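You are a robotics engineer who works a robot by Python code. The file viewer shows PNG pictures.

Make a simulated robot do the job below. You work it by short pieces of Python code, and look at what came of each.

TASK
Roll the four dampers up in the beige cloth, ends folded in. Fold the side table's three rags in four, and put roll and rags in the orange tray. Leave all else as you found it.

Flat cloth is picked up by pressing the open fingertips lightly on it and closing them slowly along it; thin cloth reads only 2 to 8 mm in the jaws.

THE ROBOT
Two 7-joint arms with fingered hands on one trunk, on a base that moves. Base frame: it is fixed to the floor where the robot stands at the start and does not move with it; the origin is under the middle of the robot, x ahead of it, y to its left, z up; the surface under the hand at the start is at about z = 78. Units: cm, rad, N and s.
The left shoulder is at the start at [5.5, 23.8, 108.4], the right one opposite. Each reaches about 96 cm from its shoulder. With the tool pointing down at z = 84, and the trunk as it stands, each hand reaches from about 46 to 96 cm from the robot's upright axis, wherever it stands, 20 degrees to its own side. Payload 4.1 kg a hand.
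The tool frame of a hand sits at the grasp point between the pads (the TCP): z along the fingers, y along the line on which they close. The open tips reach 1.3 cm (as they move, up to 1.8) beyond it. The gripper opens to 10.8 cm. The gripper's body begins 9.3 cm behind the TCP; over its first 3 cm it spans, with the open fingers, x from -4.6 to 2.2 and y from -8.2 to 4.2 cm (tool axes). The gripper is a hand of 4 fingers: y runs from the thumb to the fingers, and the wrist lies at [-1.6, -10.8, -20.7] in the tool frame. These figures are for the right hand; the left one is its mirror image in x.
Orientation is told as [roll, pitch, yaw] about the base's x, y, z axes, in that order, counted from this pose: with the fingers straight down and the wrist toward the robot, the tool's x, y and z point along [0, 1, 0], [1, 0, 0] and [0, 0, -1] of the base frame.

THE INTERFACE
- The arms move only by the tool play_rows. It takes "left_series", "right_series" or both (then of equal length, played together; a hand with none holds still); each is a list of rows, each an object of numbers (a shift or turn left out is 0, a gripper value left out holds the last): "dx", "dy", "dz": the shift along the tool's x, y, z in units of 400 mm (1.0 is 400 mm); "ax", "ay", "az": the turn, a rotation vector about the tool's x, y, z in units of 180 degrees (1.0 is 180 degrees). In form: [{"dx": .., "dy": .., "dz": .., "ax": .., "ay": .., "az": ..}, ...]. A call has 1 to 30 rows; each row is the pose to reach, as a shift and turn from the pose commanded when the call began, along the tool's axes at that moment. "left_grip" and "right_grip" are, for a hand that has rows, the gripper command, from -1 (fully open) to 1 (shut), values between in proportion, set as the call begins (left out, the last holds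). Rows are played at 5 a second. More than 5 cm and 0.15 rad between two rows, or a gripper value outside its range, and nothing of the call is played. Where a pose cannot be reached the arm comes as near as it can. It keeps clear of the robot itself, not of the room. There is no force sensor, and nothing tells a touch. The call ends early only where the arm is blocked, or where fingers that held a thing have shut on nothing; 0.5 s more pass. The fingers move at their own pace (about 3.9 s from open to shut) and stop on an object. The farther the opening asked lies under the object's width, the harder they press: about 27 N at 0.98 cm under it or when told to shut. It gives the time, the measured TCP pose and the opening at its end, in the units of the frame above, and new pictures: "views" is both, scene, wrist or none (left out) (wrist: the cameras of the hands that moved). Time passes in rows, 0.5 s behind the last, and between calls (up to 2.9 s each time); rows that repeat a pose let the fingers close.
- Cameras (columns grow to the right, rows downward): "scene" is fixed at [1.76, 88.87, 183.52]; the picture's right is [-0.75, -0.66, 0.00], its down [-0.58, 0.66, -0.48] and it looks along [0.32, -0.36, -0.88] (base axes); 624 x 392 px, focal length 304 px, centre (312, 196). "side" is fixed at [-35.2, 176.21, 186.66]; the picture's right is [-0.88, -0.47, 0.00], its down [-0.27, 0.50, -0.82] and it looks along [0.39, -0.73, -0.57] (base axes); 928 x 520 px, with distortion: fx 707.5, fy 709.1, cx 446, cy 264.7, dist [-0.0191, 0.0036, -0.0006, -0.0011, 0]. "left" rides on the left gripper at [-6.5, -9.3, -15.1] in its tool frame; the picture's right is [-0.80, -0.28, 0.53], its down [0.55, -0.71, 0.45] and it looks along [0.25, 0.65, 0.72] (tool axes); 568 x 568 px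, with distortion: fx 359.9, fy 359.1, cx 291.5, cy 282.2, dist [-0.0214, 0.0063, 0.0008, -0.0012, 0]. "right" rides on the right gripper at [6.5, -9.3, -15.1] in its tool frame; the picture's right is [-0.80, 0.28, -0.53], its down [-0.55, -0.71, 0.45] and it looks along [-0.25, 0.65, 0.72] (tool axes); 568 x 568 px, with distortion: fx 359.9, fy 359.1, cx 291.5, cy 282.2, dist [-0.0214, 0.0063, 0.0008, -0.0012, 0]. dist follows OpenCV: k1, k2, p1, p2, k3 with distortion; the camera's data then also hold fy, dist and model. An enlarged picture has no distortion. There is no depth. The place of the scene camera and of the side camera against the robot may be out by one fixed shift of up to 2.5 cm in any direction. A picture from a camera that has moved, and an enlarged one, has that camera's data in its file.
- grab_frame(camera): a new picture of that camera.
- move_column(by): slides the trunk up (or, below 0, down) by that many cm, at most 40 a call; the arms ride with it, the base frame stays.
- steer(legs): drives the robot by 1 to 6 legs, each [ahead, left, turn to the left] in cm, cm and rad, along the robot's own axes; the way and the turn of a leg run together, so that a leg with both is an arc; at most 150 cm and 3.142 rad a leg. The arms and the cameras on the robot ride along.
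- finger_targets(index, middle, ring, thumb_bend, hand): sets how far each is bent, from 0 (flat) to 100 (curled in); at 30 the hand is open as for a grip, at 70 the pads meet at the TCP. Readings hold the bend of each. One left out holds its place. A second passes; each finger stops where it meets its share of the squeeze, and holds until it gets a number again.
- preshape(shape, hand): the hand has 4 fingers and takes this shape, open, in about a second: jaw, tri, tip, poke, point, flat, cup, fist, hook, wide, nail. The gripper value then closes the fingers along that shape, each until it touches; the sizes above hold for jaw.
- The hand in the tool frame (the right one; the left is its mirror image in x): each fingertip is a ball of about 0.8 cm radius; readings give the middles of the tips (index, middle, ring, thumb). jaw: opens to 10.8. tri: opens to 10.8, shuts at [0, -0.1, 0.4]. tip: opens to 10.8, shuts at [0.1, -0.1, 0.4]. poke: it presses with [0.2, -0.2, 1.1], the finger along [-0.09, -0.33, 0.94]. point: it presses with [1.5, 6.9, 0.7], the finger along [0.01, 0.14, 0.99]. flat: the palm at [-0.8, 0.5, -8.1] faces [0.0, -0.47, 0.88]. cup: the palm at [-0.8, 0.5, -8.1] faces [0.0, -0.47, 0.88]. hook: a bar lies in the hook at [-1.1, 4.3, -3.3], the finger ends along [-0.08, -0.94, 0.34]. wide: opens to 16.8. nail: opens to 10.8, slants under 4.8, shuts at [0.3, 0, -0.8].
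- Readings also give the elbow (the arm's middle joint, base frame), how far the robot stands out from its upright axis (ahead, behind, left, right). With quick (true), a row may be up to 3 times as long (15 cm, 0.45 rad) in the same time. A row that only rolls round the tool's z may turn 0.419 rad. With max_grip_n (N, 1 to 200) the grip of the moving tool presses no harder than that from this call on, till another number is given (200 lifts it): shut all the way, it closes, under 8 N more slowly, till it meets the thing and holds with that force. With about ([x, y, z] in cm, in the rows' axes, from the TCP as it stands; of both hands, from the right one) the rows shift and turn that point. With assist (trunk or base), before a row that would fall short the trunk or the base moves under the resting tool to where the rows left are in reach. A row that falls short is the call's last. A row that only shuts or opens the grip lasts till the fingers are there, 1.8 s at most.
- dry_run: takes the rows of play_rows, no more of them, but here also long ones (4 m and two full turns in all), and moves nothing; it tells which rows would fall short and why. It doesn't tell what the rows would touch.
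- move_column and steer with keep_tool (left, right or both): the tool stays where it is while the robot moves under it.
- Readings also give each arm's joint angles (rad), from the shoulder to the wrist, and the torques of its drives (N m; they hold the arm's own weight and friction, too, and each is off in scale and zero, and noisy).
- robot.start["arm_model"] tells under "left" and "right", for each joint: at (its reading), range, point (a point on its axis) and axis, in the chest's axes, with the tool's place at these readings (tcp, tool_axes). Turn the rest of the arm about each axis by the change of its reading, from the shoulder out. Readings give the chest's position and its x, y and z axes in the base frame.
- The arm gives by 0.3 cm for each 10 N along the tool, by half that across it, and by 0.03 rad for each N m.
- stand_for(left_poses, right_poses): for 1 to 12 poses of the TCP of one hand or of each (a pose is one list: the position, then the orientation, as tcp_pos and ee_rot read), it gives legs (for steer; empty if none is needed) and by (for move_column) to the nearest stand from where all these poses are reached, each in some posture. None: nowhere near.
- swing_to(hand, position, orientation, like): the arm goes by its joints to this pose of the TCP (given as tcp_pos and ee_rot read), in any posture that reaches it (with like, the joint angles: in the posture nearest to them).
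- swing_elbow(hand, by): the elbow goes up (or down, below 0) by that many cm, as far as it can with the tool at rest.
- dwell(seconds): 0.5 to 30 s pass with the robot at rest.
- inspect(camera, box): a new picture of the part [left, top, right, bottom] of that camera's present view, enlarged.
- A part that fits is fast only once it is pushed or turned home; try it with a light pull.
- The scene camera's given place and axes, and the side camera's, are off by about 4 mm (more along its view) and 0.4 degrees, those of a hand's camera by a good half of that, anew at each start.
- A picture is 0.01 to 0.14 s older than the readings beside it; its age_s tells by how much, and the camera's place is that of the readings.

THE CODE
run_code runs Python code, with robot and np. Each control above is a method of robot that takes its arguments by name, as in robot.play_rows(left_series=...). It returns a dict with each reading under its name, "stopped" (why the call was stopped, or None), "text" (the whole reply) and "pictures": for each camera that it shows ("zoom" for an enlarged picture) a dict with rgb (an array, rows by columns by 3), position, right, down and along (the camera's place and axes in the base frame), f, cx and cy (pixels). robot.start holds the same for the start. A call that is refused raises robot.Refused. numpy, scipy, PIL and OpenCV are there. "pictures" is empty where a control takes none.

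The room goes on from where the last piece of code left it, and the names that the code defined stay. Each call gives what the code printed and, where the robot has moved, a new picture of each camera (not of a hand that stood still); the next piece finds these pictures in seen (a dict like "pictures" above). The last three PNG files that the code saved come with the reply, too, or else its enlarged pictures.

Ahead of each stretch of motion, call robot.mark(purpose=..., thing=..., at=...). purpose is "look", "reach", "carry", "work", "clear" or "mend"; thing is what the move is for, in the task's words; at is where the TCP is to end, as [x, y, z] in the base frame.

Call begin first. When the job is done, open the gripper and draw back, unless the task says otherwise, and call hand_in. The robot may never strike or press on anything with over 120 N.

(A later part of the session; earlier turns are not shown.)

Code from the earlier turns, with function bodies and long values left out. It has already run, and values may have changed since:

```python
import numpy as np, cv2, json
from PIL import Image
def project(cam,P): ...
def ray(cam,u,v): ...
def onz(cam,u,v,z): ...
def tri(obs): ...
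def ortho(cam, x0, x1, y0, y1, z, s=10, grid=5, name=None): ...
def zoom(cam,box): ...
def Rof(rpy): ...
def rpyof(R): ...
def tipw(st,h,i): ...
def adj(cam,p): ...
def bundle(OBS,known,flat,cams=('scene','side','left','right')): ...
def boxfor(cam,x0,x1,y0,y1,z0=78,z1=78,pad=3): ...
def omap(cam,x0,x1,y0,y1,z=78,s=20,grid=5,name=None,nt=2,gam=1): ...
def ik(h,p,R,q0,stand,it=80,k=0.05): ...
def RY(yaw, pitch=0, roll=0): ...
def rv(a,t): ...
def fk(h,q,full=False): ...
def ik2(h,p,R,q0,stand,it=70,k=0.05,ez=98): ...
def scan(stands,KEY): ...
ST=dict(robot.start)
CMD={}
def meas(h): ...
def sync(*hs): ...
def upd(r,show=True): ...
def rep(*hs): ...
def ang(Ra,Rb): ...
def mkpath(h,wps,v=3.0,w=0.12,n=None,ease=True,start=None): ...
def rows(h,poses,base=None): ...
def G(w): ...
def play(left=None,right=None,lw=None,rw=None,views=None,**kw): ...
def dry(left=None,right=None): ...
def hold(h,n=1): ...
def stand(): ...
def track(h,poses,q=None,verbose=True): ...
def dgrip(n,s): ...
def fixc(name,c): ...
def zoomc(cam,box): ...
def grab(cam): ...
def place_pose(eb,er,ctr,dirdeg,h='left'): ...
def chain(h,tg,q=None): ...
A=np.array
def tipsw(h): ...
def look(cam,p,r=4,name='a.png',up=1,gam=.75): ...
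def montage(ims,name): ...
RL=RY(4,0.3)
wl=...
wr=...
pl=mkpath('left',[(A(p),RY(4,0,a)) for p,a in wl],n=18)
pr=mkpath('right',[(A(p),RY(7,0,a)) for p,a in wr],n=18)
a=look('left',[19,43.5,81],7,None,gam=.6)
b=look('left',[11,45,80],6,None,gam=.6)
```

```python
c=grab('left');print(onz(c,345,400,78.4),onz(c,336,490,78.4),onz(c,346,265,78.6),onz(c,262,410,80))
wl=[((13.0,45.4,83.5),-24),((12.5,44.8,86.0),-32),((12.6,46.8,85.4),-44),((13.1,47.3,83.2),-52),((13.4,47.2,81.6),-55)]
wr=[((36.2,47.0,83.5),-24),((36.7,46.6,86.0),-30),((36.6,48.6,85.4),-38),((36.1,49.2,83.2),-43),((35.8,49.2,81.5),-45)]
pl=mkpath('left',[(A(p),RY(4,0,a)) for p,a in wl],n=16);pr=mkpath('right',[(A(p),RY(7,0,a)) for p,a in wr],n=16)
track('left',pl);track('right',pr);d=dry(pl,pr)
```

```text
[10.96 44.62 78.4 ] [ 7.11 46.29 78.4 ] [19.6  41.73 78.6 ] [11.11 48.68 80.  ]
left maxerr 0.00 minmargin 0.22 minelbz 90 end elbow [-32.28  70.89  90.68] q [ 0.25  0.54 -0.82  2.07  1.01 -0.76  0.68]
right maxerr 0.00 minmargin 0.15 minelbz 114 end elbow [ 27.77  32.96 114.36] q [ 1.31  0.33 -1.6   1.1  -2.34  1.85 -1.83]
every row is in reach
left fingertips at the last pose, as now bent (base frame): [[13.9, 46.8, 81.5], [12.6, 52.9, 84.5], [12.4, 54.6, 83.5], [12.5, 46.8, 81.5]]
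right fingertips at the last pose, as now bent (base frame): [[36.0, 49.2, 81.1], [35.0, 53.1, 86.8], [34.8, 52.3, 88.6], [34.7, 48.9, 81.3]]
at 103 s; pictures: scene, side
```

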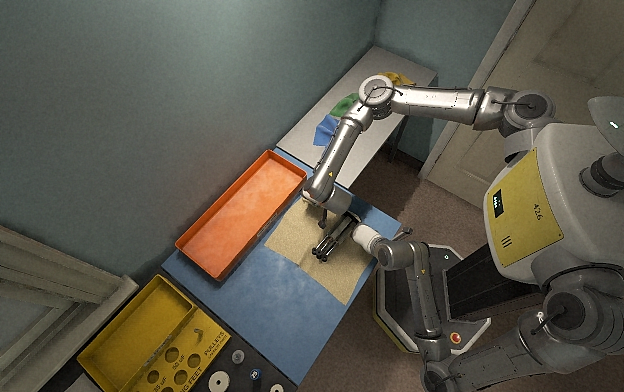

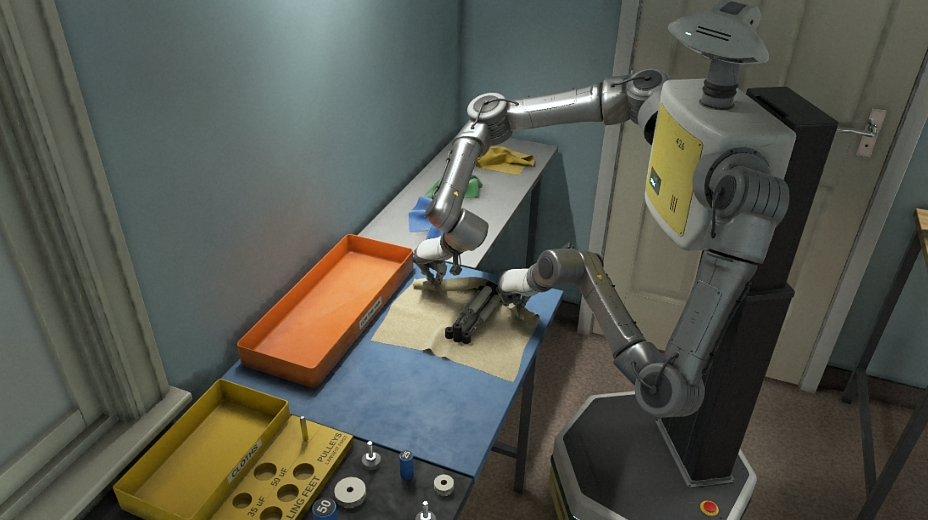

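```python
wl=[((12.9,44.8,83.3),-24),((12.4,43.9,85.4),-34),((12.5,45.6,85.0),-46),((12.9,45.8,83.2),-54)]
wr=[((36.3,46.4,83.3),-24),((36.8,45.8,85.4),-31),((36.7,47.8,85.0),-39),((36.3,48.2,83.2),-45)]
pl=mkpath('left',[(A(p),RY(4,0,a)) for p,a in wl],n=14);pr=mkpath('right',[(A(p),RY(7,0,a)) for p,a in wr],n=14)
r=play(pl,pr);rep()
look('side',[24,45,80],10,'a.png',gam=.6)
a=look('left',[17,43.5,81],9,None,gam=.6);b=look('right',[32,46,81],10,None,gam=.6);montage([a['im'],b['im']],'b.png')
```

```text
left [12.85 45.83 83.24] cmd [12.9 45.8 83.2] rpy [-54.2   -0.23   4.01] w 0.0 elb [-32.6, 70.5, 90.2] 
   tips [[-0.21, 0.65, 0.48], [0.97, -0.28, -6.29], [2.67, -0.36, -7.19], [-0.09, -0.78, 0.4]] 
   q [0.25, 0.531, -0.843, 2.136, 0.906, -0.799, 0.77] tq [11.08, 2.27, 3.85, 9.07, -0.96, 1.34, -0.03]
right [36.13 48.27 83.36] cmd [36.3 48.2 83.2] rpy [-44.81   0.     6.99] w 0.0 elb [28.6, 32.7, 117.9] 
   tips [[0.25, 0.33, 0.41], [-0.93, -0.18, -6.42], [-2.72, -0.47, -7.14], [0.06, -1.04, 0.33]] 
   q [1.401, 0.382, -1.707, 1.178, -2.203, 1.815, -1.765] tq [25.77, 7.71, 8.63, 0.48, 0.1, 0.67, -0.21]
at 107 s; pictures: scene, right, left, side, a.png, b.png
```

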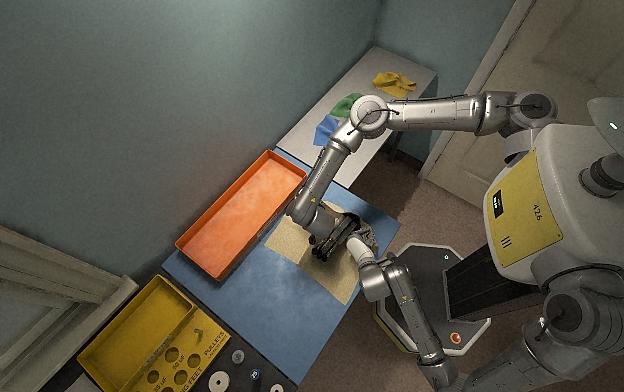

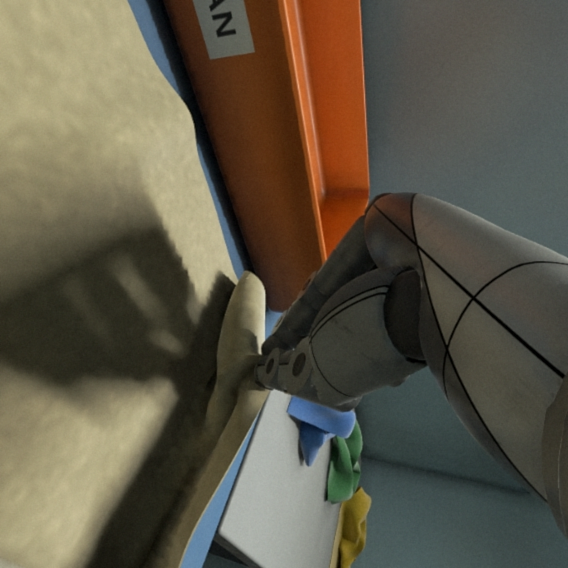

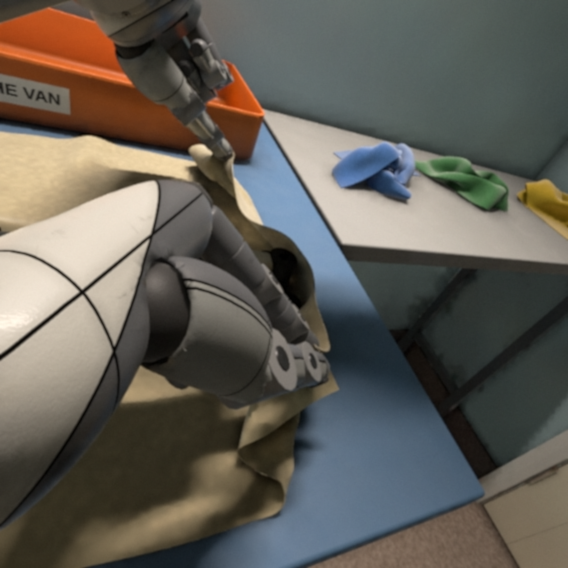

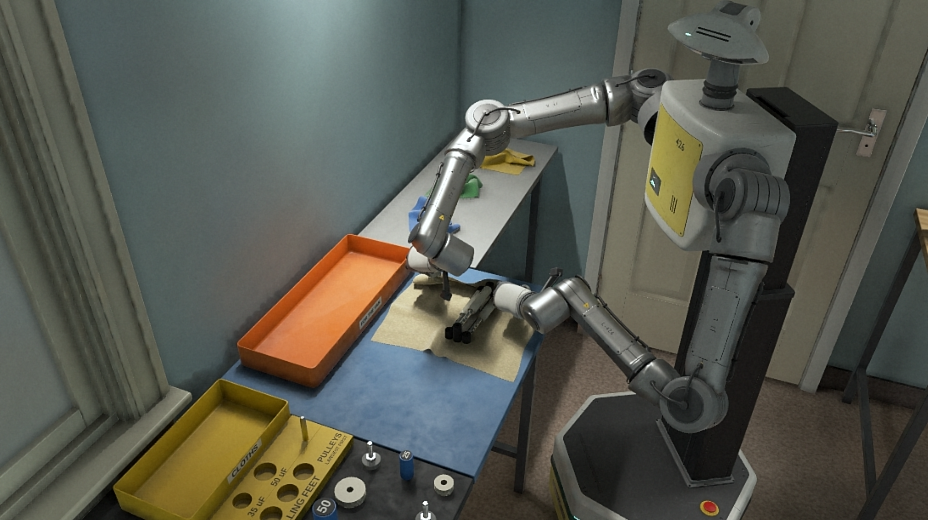

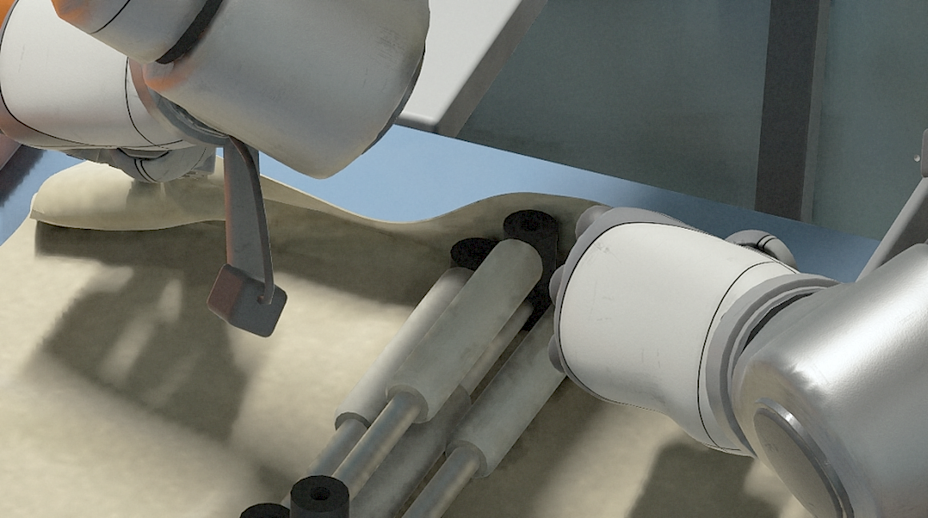

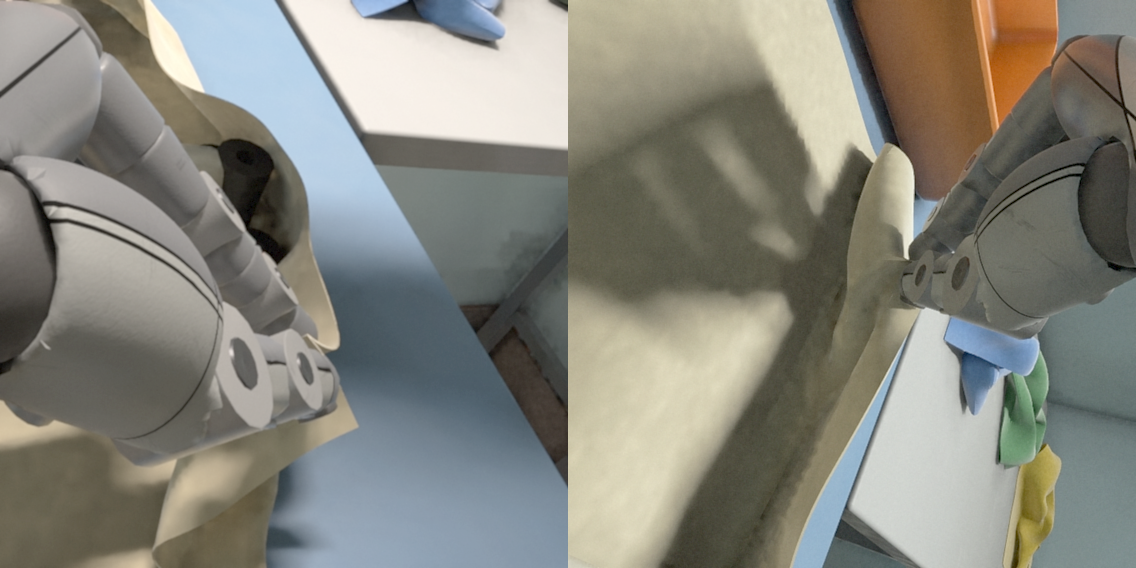

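```python
wl=[((12.2,45.9,84.2),-54),((12.3,46.9,84.0),-56),((12.7,46.9,82.7),-58),((12.9,46.8,81.7),-58)]
wr=[((37.2,48.1,84.4),-45),((37.2,49.0,84.2),-45),((37.0,49.2,82.7),-46),((36.8,49.2,81.5),-46)]
pl=mkpath('left',[(A(p),RY(4,0,a)) for p,a in wl],n=10);pr=mkpath('right',[(A(p),RY(7,0,a)) for p,a in wr],n=10)
r=play(pl,pr);rep()
look('side',[24,45,80],10,'a.png',gam=.6)
a=look('left',[17,43.5,81],9,None,gam=.6);b=look('right',[32,46,81],10,None,gam=.6);montage([a['im'],b['im']],'b.png')
```

```text
left [12.73 46.83 81.8 ] cmd [12.9 46.8 81.7] rpy [-58.21   0.     4.01] w 0.0 elb [-33.2, 71.3, 90.8] 
   tips [[-0.21, 0.65, 0.48], [0.97, -0.28, -6.29], [2.67, -0.36, -7.19], [-0.09, -0.78, 0.4]] 
   q [0.251, 0.56, -0.838, 2.077, 1.056, -0.716, 0.677] tq [11.1, 2.69, 3.85, 9.67, -0.7, 1.04, 0.05]
right [36.64 49.36 81.64] cmd [36.8 49.2 81.5] rpy [-46.01   0.11   7.1 ] w 0.0 elb [27.3, 34.2, 116.4] 
   tips [[0.25, 0.33, 0.41], [-0.93, -0.18, -6.42], [-2.72, -0.47, -7.14], [0.06, -1.04, 0.33]] 
   q [1.382, 0.321, -1.723, 1.063, -2.215, 1.784, -1.812] tq [25.94, 8.23, 8.4, 0.33, 0.04, 0.59, -0.16]
at 110 s; pictures: scene, right, left, side, a.png, b.png
```

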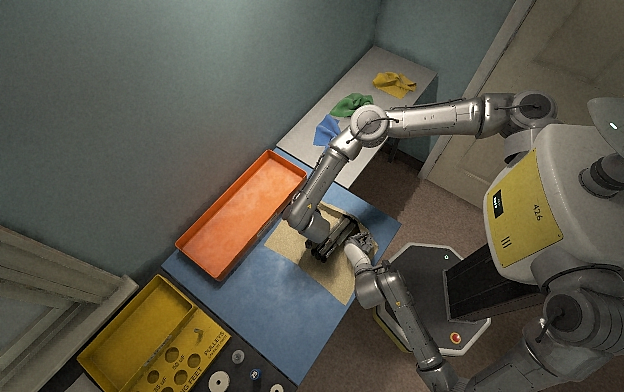

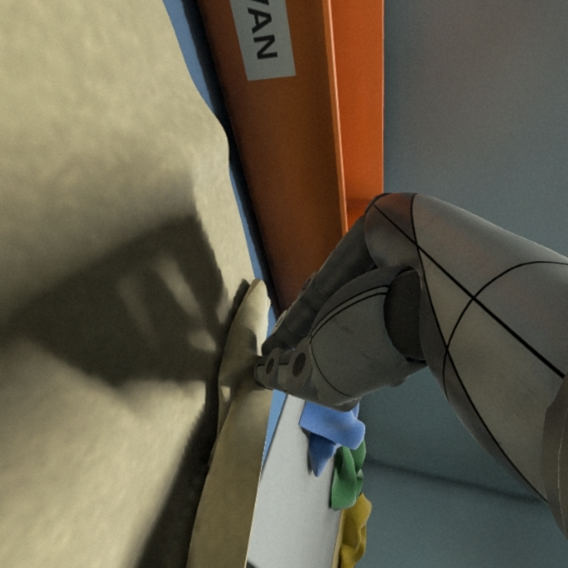

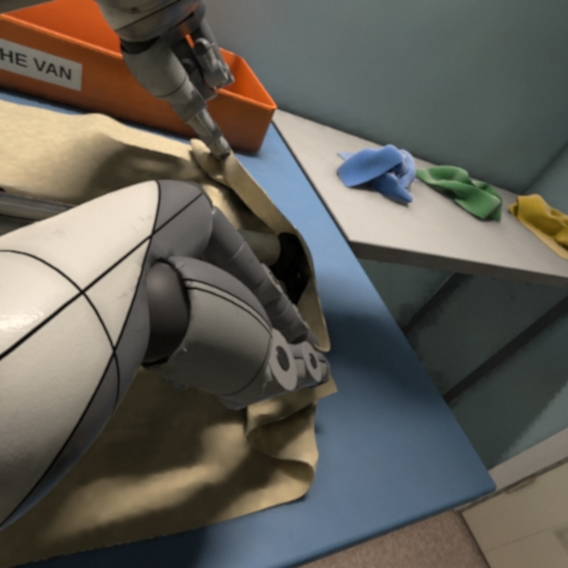

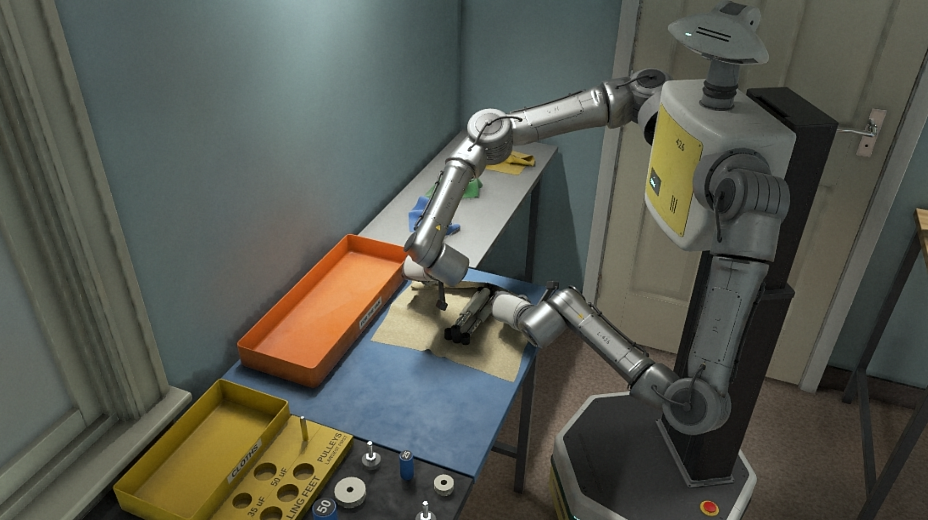

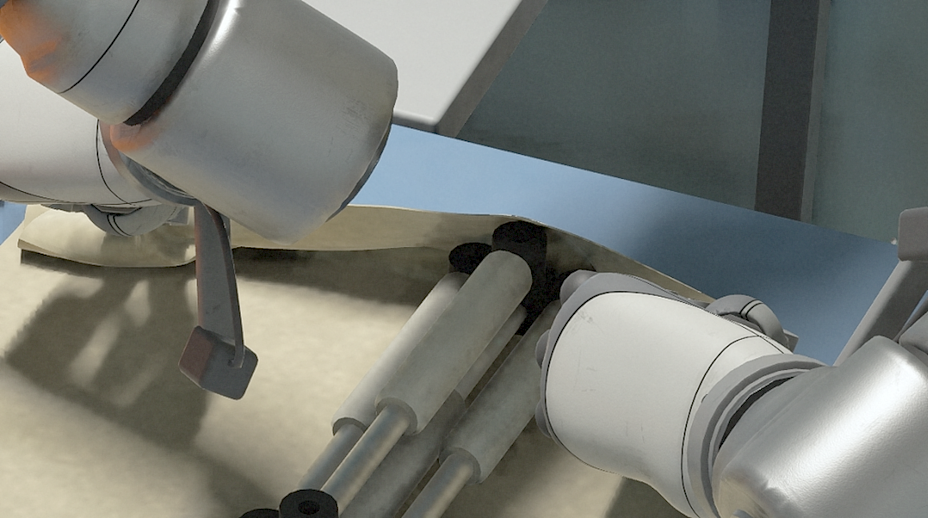

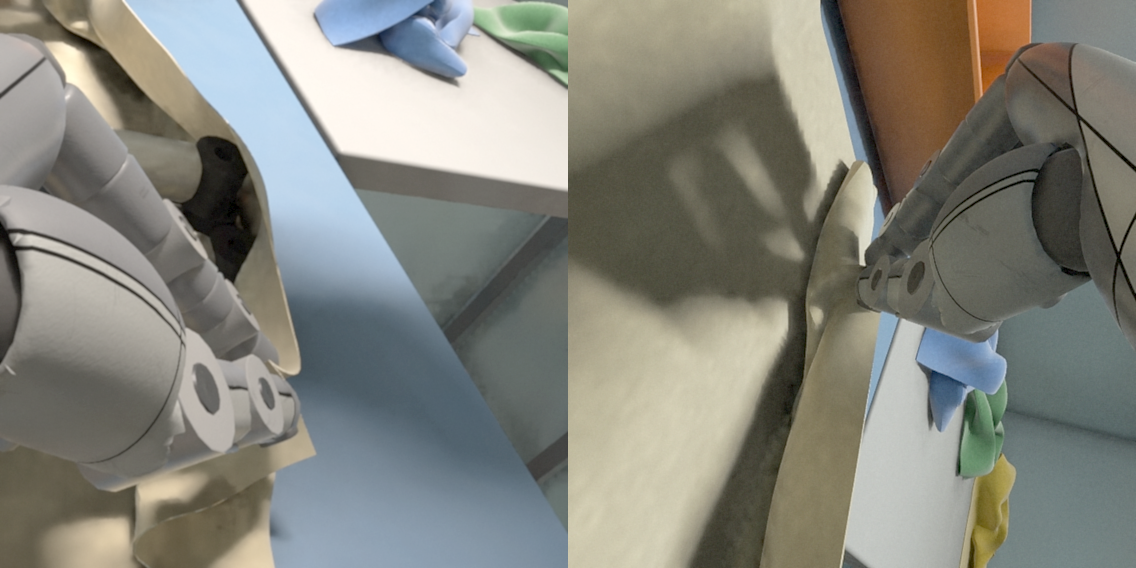

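```python
robot.mark(purpose='mend',thing='fourth damper',at=[15,51,87])
pr=mkpath('right',[(A([36.6,46,83.2]),RY(7,0,-32)),(A([36.8,42,82.6]),RY(7,0,-14)),(A([37,40.2,81.0]),RY(7,0,-5))],n=12)
p_,R_=CMD['left']
pl=[(p_,R_)]*5+mkpath('left',[(p_+[0,1.8,2.2],R_),(A([14.5,51,87.5]),RY(3,0,-25))],n=9)
pr=hold('right',5)+pr
r=play(pl,pr,lw=2.6);rep()
look('side',[24,45,80],10,'a.png',gam=.6);look('left',[14,45,79],11,'b.png',gam=.6)
```

```text
left [14.39 50.98 87.6 ] cmd [14.5 51.  87.5] rpy [-24.81  -0.11   2.98] w 2.67 elb [-25.8, 75.0, 94.1] 
   tips [[0.07, 2.08, 0.42], [0.93, -0.45, -5.16], [2.67, -0.82, -5.98], [0.12, -2.19, 0.39]] 
   q [0.478, 0.559, -0.922, 2.278, 0.572, -1.227, 0.939] tq [13.46, 3.1, 4.95, 8.1, -1.36, 1.07, -0.04]
right [36.88 40.19 81.14] cmd [37.  40.2 81. ] rpy [-5.1  -0.11  7.22] w 0.0 elb [34.8, 12.4, 120.3] 
   tips [[0.33, 0.12, 0.37], [-0.93, -0.18, -6.42], [-2.72, -0.47, -7.14], [0.06, -1.04, 0.33]] 
   q [1.257, 0.93, -1.621, 1.84, -2.424, 1.367, -1.257] tq [21.45, 8.08, 9.94, 2.25, 0.11, 0.26, -0.24]
at 115 s; pictures: scene, right, left, side, a.png, b.png
```

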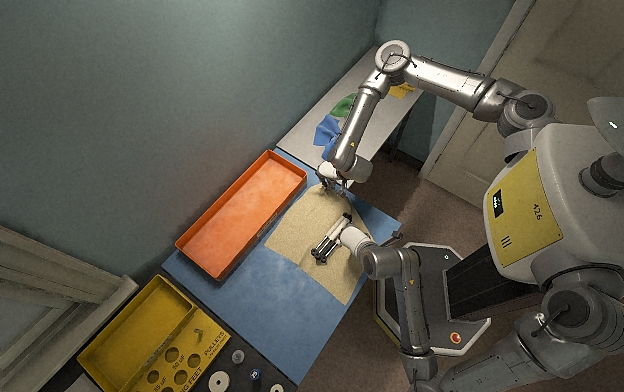

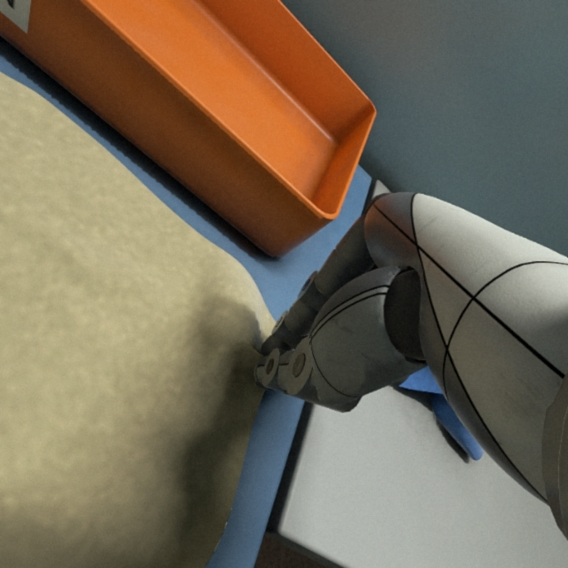

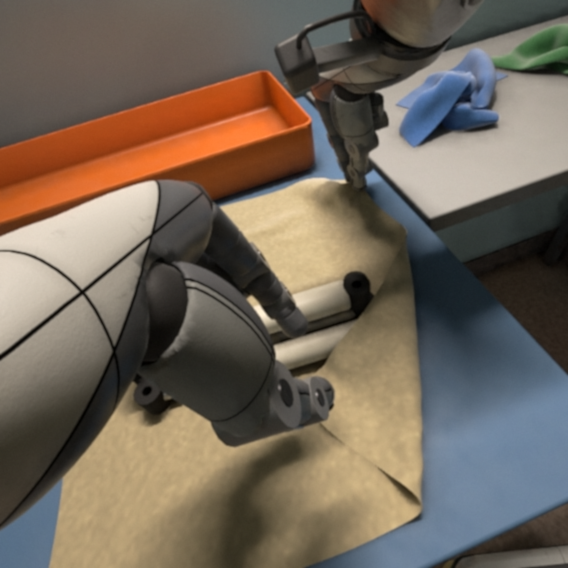

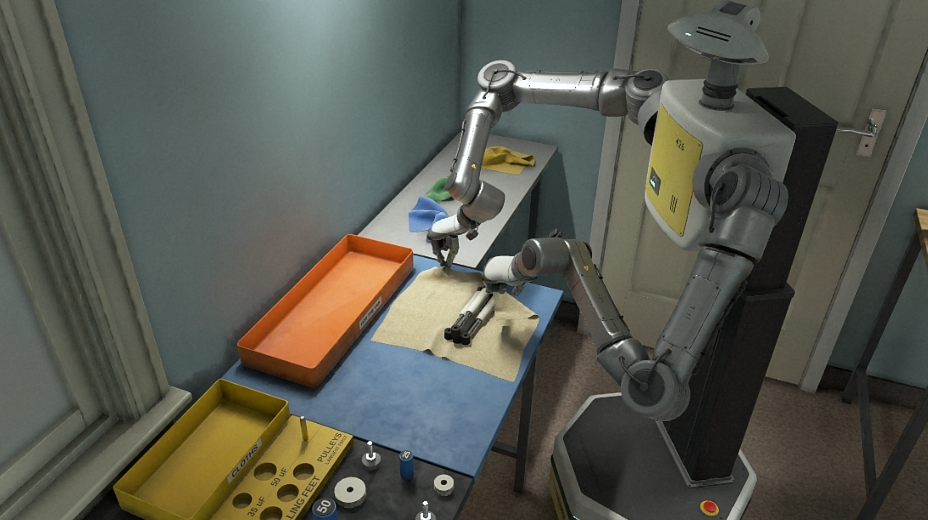

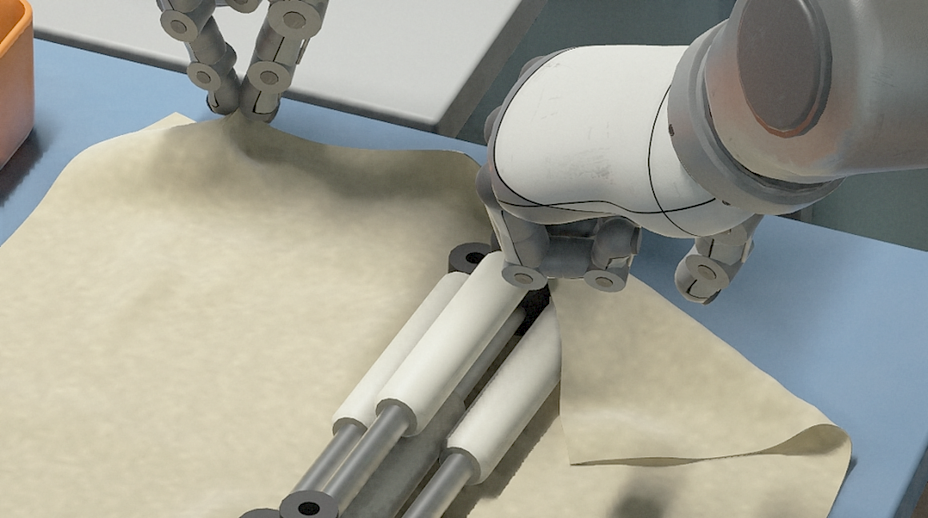

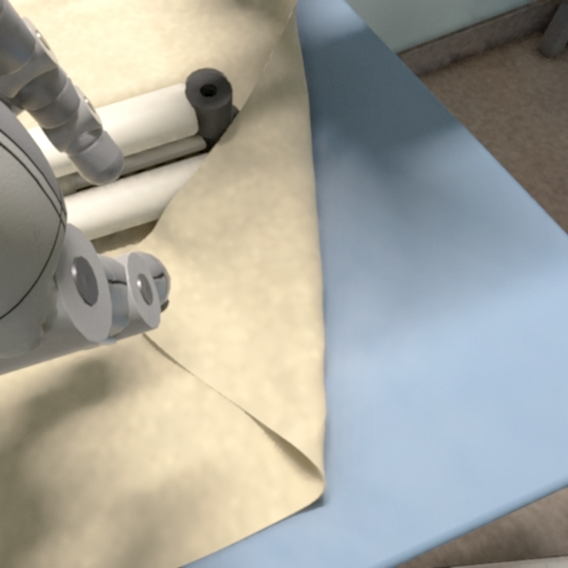

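```python
omap('scene',0,50,30,80,77.9,20,5,'a.png')
z=zoomc('side',boxfor('side',14,28,42,66,78,83));Image.fromarray(z['rgb']).save('b.png')
z2=zoomc('scene',boxfor('scene',14,28,42,66,78,83));Image.fromarray(z2['rgb']).save('c.png')
```

```text
at 115 s; pictures: a.png, b.png, c.png
```

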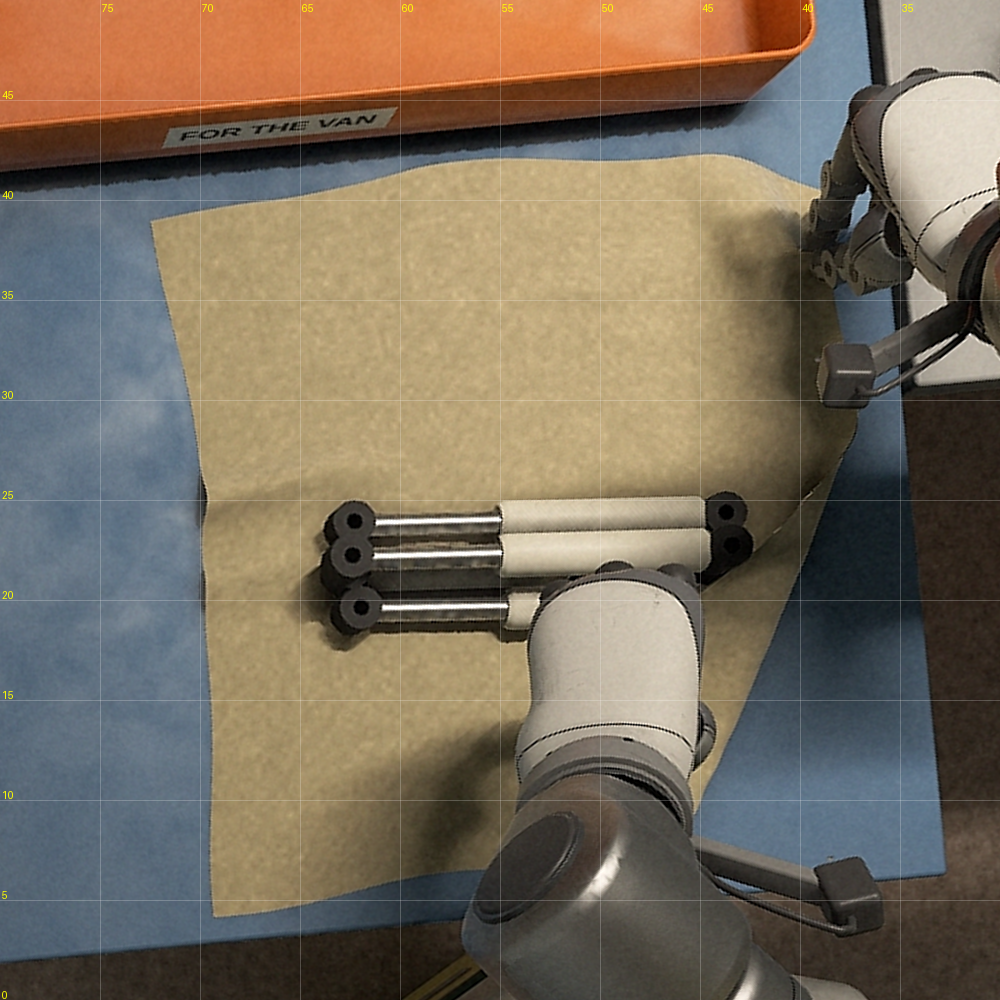

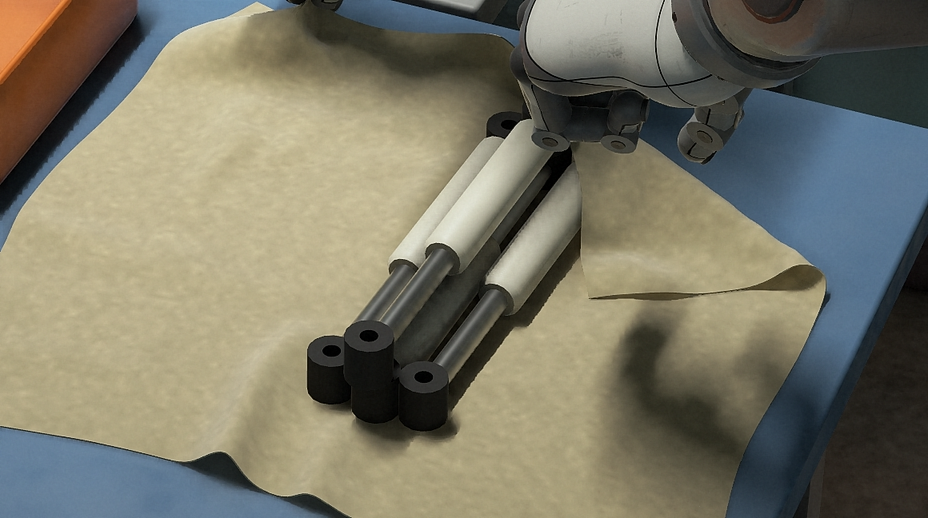

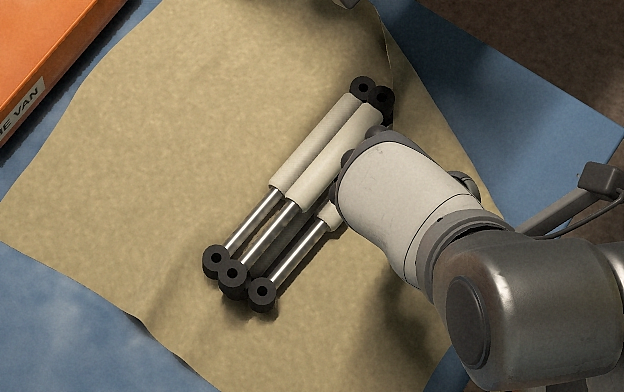

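```python
er,e_=tri([(z,369,336),(z2,233,273.5)]);eb=onz(z2,383,97,82.27);print(eb,er,e_)
B1=onz(z2,363,87,80.06);B2=tri([(z,331,351),(z2,216.5,258)])[0];A2=tri([(z,424.5,376.5),(z2,262.5,291)])[0];print(B1,B2,A2)
d=(er-eb)*[1,1,0];d/=np.linalg.norm(d);g=eb*[1,1,0]+6.9*d;yaw=np.degrees(np.arctan2(d[1],d[0]))-90;print(g,yaw)
robot.mark(purpose='mend',thing='fourth damper',at=list(g+[0,0,81.6]))
ps=mkpath('left',[(g+[-.5,0,85.5],RY(yaw,0,-4)),(g+[0,0,83.5],RY(yaw)),(g+[0,0,81.55],RY(yaw))],v=2)
r=play(ps,lw=3.6,max_grip_n=15);rep('left')
r=play(hold('left',1),lw=0);rep('left')
Rg=CMD['left'][1]
if ST['left_width']>1.0:
    ps=mkpath('left',[(g+[.3,0,82.8],Rg),(g+[4.0,-.3,83.0],Rg),(g+[6.1,-.6,82.4],Rg),(g+[6.3,-.7,81.0],Rg)],v=1.3)
    r=play(ps);rep('left')
z=zoomc('side',boxfor('side',14,30,42,66,78,83));Image.fromarray(z['rgb']).save('a.png')
z2=zoomc('scene',boxfor('scene',14,30,42,66,78,83));Image.fromarray(z2['rgb']).save('b.png')
```

```text
[21.76 45.18 82.27] [21.3  63.41 82.12] [0.01 0.01]
[23.92 44.59 80.06] [23.4  62.81 80.03] [19.17 62.45 80.07]
[21.58 52.08  0.  ] 1.448291785735364
left [21.46 52.01 81.6 ] cmd [21.58 52.08 81.55] rpy [ 0.   -0.11  1.38] w 3.58 elb [-16.9, 72.2, 94.9] 
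   tips [[-0.01, 2.57, 0.53], [0.93, -0.45, -5.16], [2.67, -0.82, -5.98], [0.22, -2.61, 0.31]] 
   q [0.653, 0.389, -1.154, 1.981, 0.265, -1.351, 0.88] tq [15.95, 1.0, 5.64, 8.25, -1.96, 0.76, -0.03]
left [21.46 52.03 81.61] cmd [21.58 52.08 81.55] rpy [ 0.   -0.17  1.38] w 1.38 elb [-17.0, 72.2, 94.9] 
   tips [[-0.2, 1.29, 0.43], [0.87, -0.36, -5.7], [2.68, -0.69, -6.57], [0.01, -1.82, 0.24]] 
   q [0.653, 0.389, -1.154, 1.983, 0.265, -1.351, 0.88] tq [16.56, 0.05, 5.69, 7.33, -1.93, 0.78, -0.06]
left [27.78 51.36 81.05] cmd [27.88 51.38 81.  ] rpy [ 0.   -0.11  1.38] w 1.38 elb [-12.1, 70.1, 96.4] 
   tips [[-0.1, 1.47, 0.47], [0.89, -0.3, -6.28], [2.62, -0.5, -7.09], [-0.02, -1.75, 0.34]] 
   q [0.745, 0.288, -1.145, 1.766, 0.316, -1.271, 0.855] tq [17.52, 0.61, 6.08, 7.33, -2.04, 0.8, 0.03]
at 121 s; pictures: scene, left, side, a.png, b.png
```

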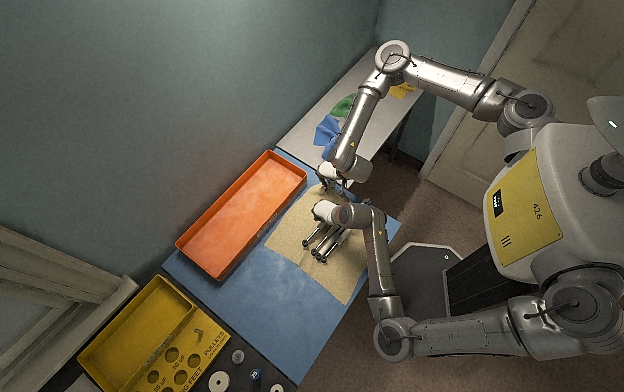

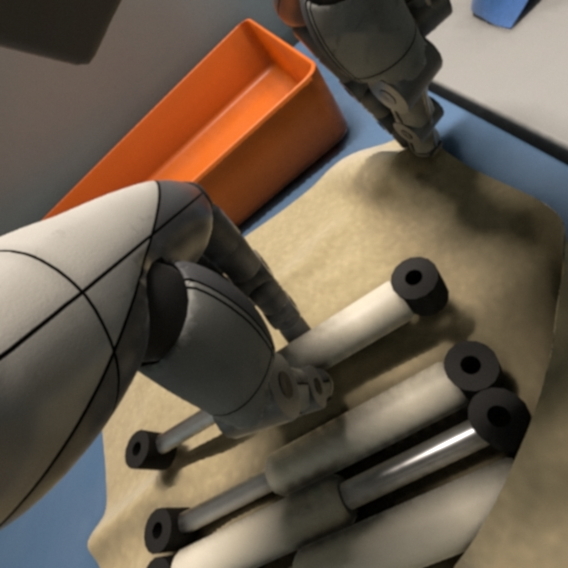

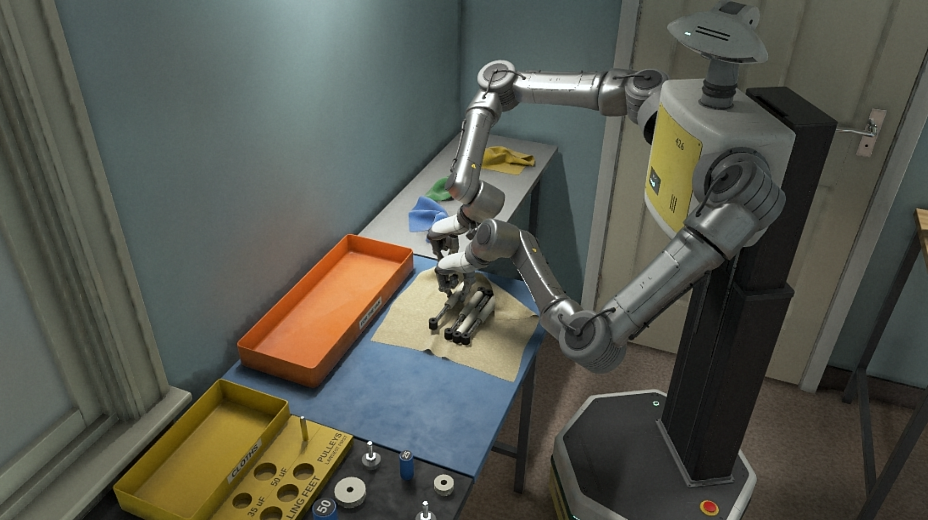

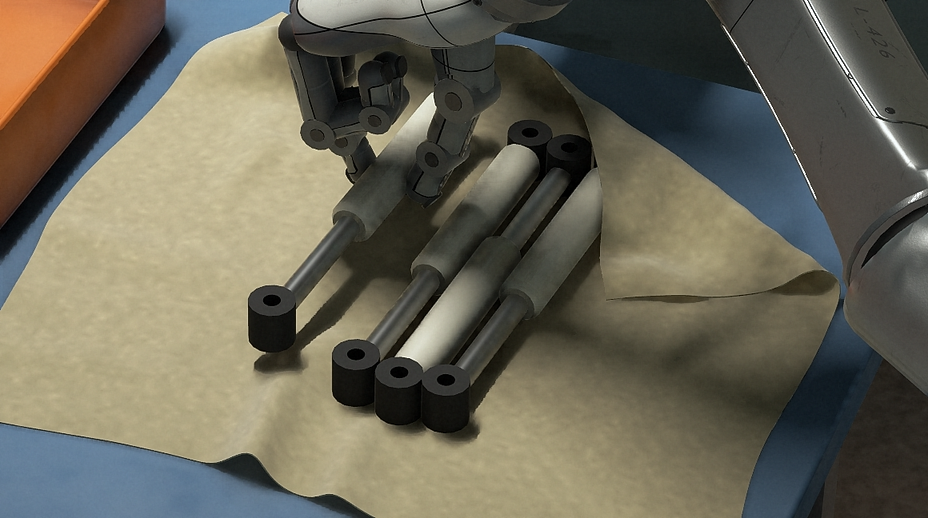

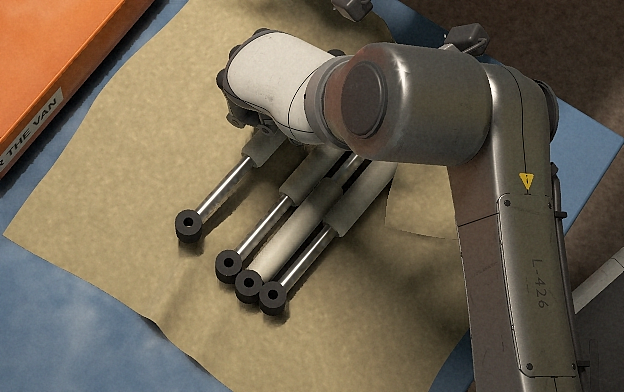

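```python
p_,R_=CMD['left'];p0=p_*[1,1,0]+[0,0.1,0]
r=play(mkpath('left',[(p0+[0,0,79.5],R_)],n=4))
r=play([(p0+[.15,0,79.5],R_),(p0+[.3,0,79.5],R_),(p0+[.3,0,79.6],R_),(p0+[.3,0,80.6],R_),(p0+[.3,0,81.7],R_)],lw=2.5)
Rp=RY(1.4,12)
def tcp_for(tip,R,t): return A(tip,float)-R@A(t,float)
ti=(0,4.55,.42)
ps=mkpath('left',[(tcp_for((30.9,51.9,80.6),Rp,ti),Rp)],n=8)
ps+=mkpath('left',[(tcp_for((30.3,51.9,79.25),Rp,ti),Rp),(tcp_for((27.7,51.85,79.25),Rp,ti),Rp)],n=9,start=ps[-1])
d=dry(ps)
r=play(ps,lw=7.5);rep('left');print(tipsw('left'))
z=zoomc('side',boxfor('side',14,30,42,66,78,83));Image.fromarray(z['rgb']).save('a.png')
z2=zoomc('scene',boxfor('scene',14,30,42,66,78,83));Image.fromarray(z2['rgb']).save('b.png')
```

```text
every row is in reach
left fingertips at the last pose, as now bent (base frame): [[25.2, 51.8, 79.9], [23.9, 52.7, 85.8], [23.6, 54.5, 86.7], [21.1, 51.8, 80.8]]
left [23.24 51.79 80.73] cmd [23.34 51.74 80.61] rpy [ 0.17 12.03  1.49] w 7.88 elb [-11.8, 71.1, 97.4] 
   tips [[0.01, 4.48, 0.44], [1.02, -0.4, -5.12], [2.64, -0.76, -6.04], [0.47, -4.48, 0.26]] 
   q [0.775, 0.311, -1.129, 1.827, 0.51, -1.463, 0.836] tq [19.07, -0.27, 5.82, 6.79, -1.57, 0.34, 0.0]
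[array([27.53, 51.91, 79.37]), array([18.79, 52.15, 81.41])]
at 127 s; pictures: scene, left, side, a.png, b.png
```

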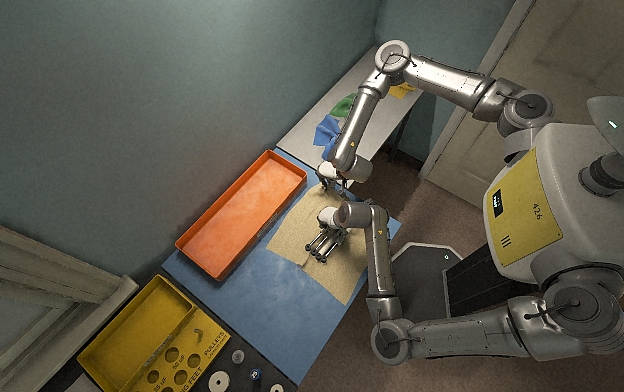

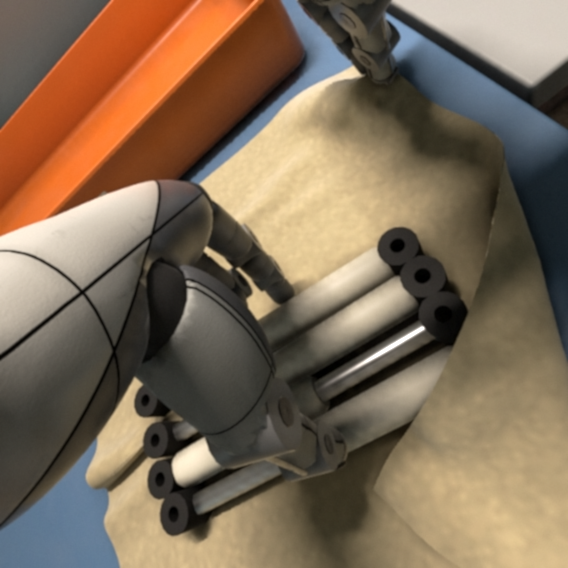

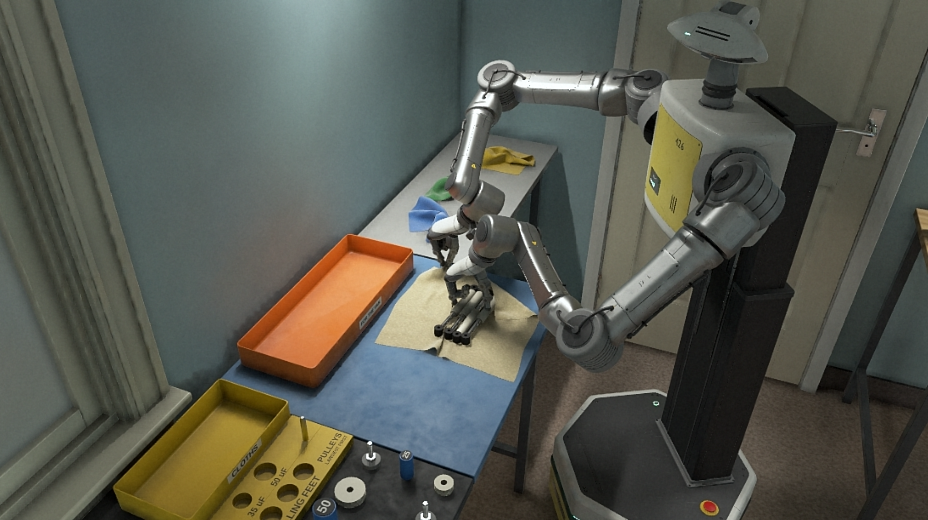

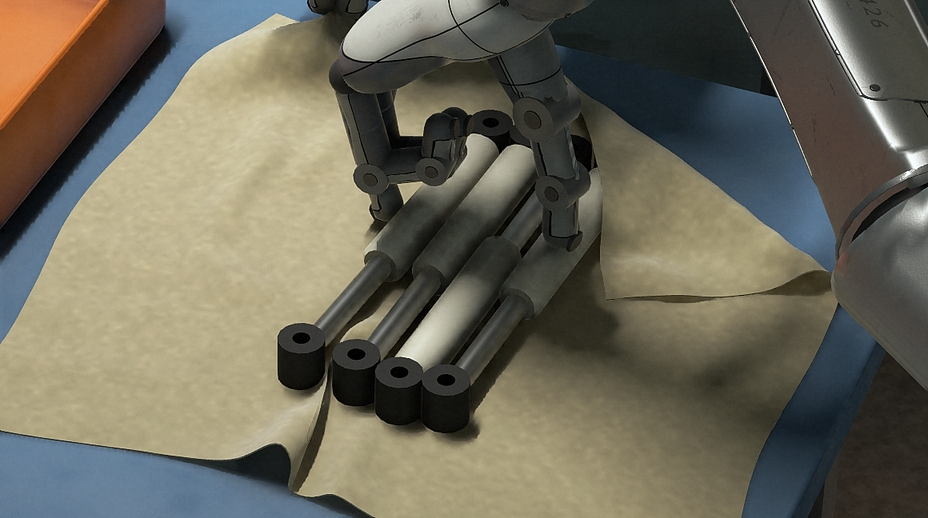

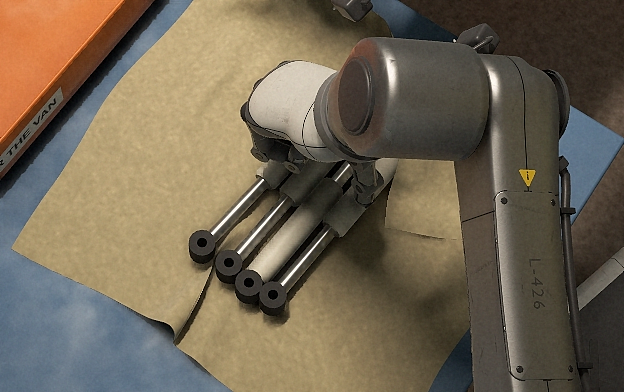

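```python
p_,R_=CMD['left']
robot.mark(purpose='work',thing='right end of the beige cloth',at=[36.5,49.3,81.6])
pl=mkpath('left',[(p_+[.6,0,1.0],R_),(p_+[0,1,4],RY(1,8)),(A([13,62,86]),RY(0,2)),(A([8.3,68.3,82.5]),RY(0))],v=2.2)
wr=[((36.9,41.8,83.2),-14),((36.9,45.3,84.5),-29),((36.8,48.4,83.8),-41),((36.5,49.3,81.6),-46)]
pr=hold('right',7)+mkpath('right',[(A(p),RY(7,0,a)) for p,a in wr],n=14)
d=dry(pl,pr)
r=play(pl,pr,lw=3.5);rep()
look('side',[24,47,80],11,'a.png',gam=.6);look('scene',[22,55,79],19,'b.png',2,gam=.7)
```

```text
every row is in reach
left fingertips at the last pose, as now bent (base frame): [[12.7, 68.3, 82.2], [7.8, 69.3, 87.7], [7.4, 71.0, 88.6], [3.7, 68.8, 82.3]]
right fingertips at the last pose, as now bent (base frame): [[36.6, 49.3, 81.2], [35.7, 53.3, 86.8], [35.5, 52.5, 88.6], [35.4, 49.0, 81.4]]
left [ 8.21 68.36 82.55] cmd [ 8.3 68.3 82.5] rpy [ 0.11  0.11 -0.11] w 3.58 elb [-34.8, 80.9, 100.0] 
   tips [[0.01, 2.47, 0.42], [0.86, -0.43, -5.02], [2.64, -0.76, -6.04], [0.25, -2.67, 0.34]] 
   q [0.417, 0.874, -0.92, 2.253, 0.464, -1.138, 0.654] tq [13.63, 7.47, 6.32, 7.07, -1.69, 0.9, 0.04]
right [36.37 49.39 81.72] cmd [36.5 49.3 81.6] rpy [-45.89  -0.11   7.22] w 0.0 elb [27.2, 34.4, 116.9] 
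   tips [[0.33, 0.12, 0.37], [-0.93, -0.18, -6.42], [-2.72, -0.47, -7.14], [0.06, -1.04, 0.33]] 
   q [1.395, 0.318, -1.745, 1.072, -2.192, 1.775, -1.792] tq [25.81, 7.73, 8.14, 0.18, 0.04, 0.63, -0.26]
at 133 s; pictures: scene, right, left, side, a.png, b.png
```

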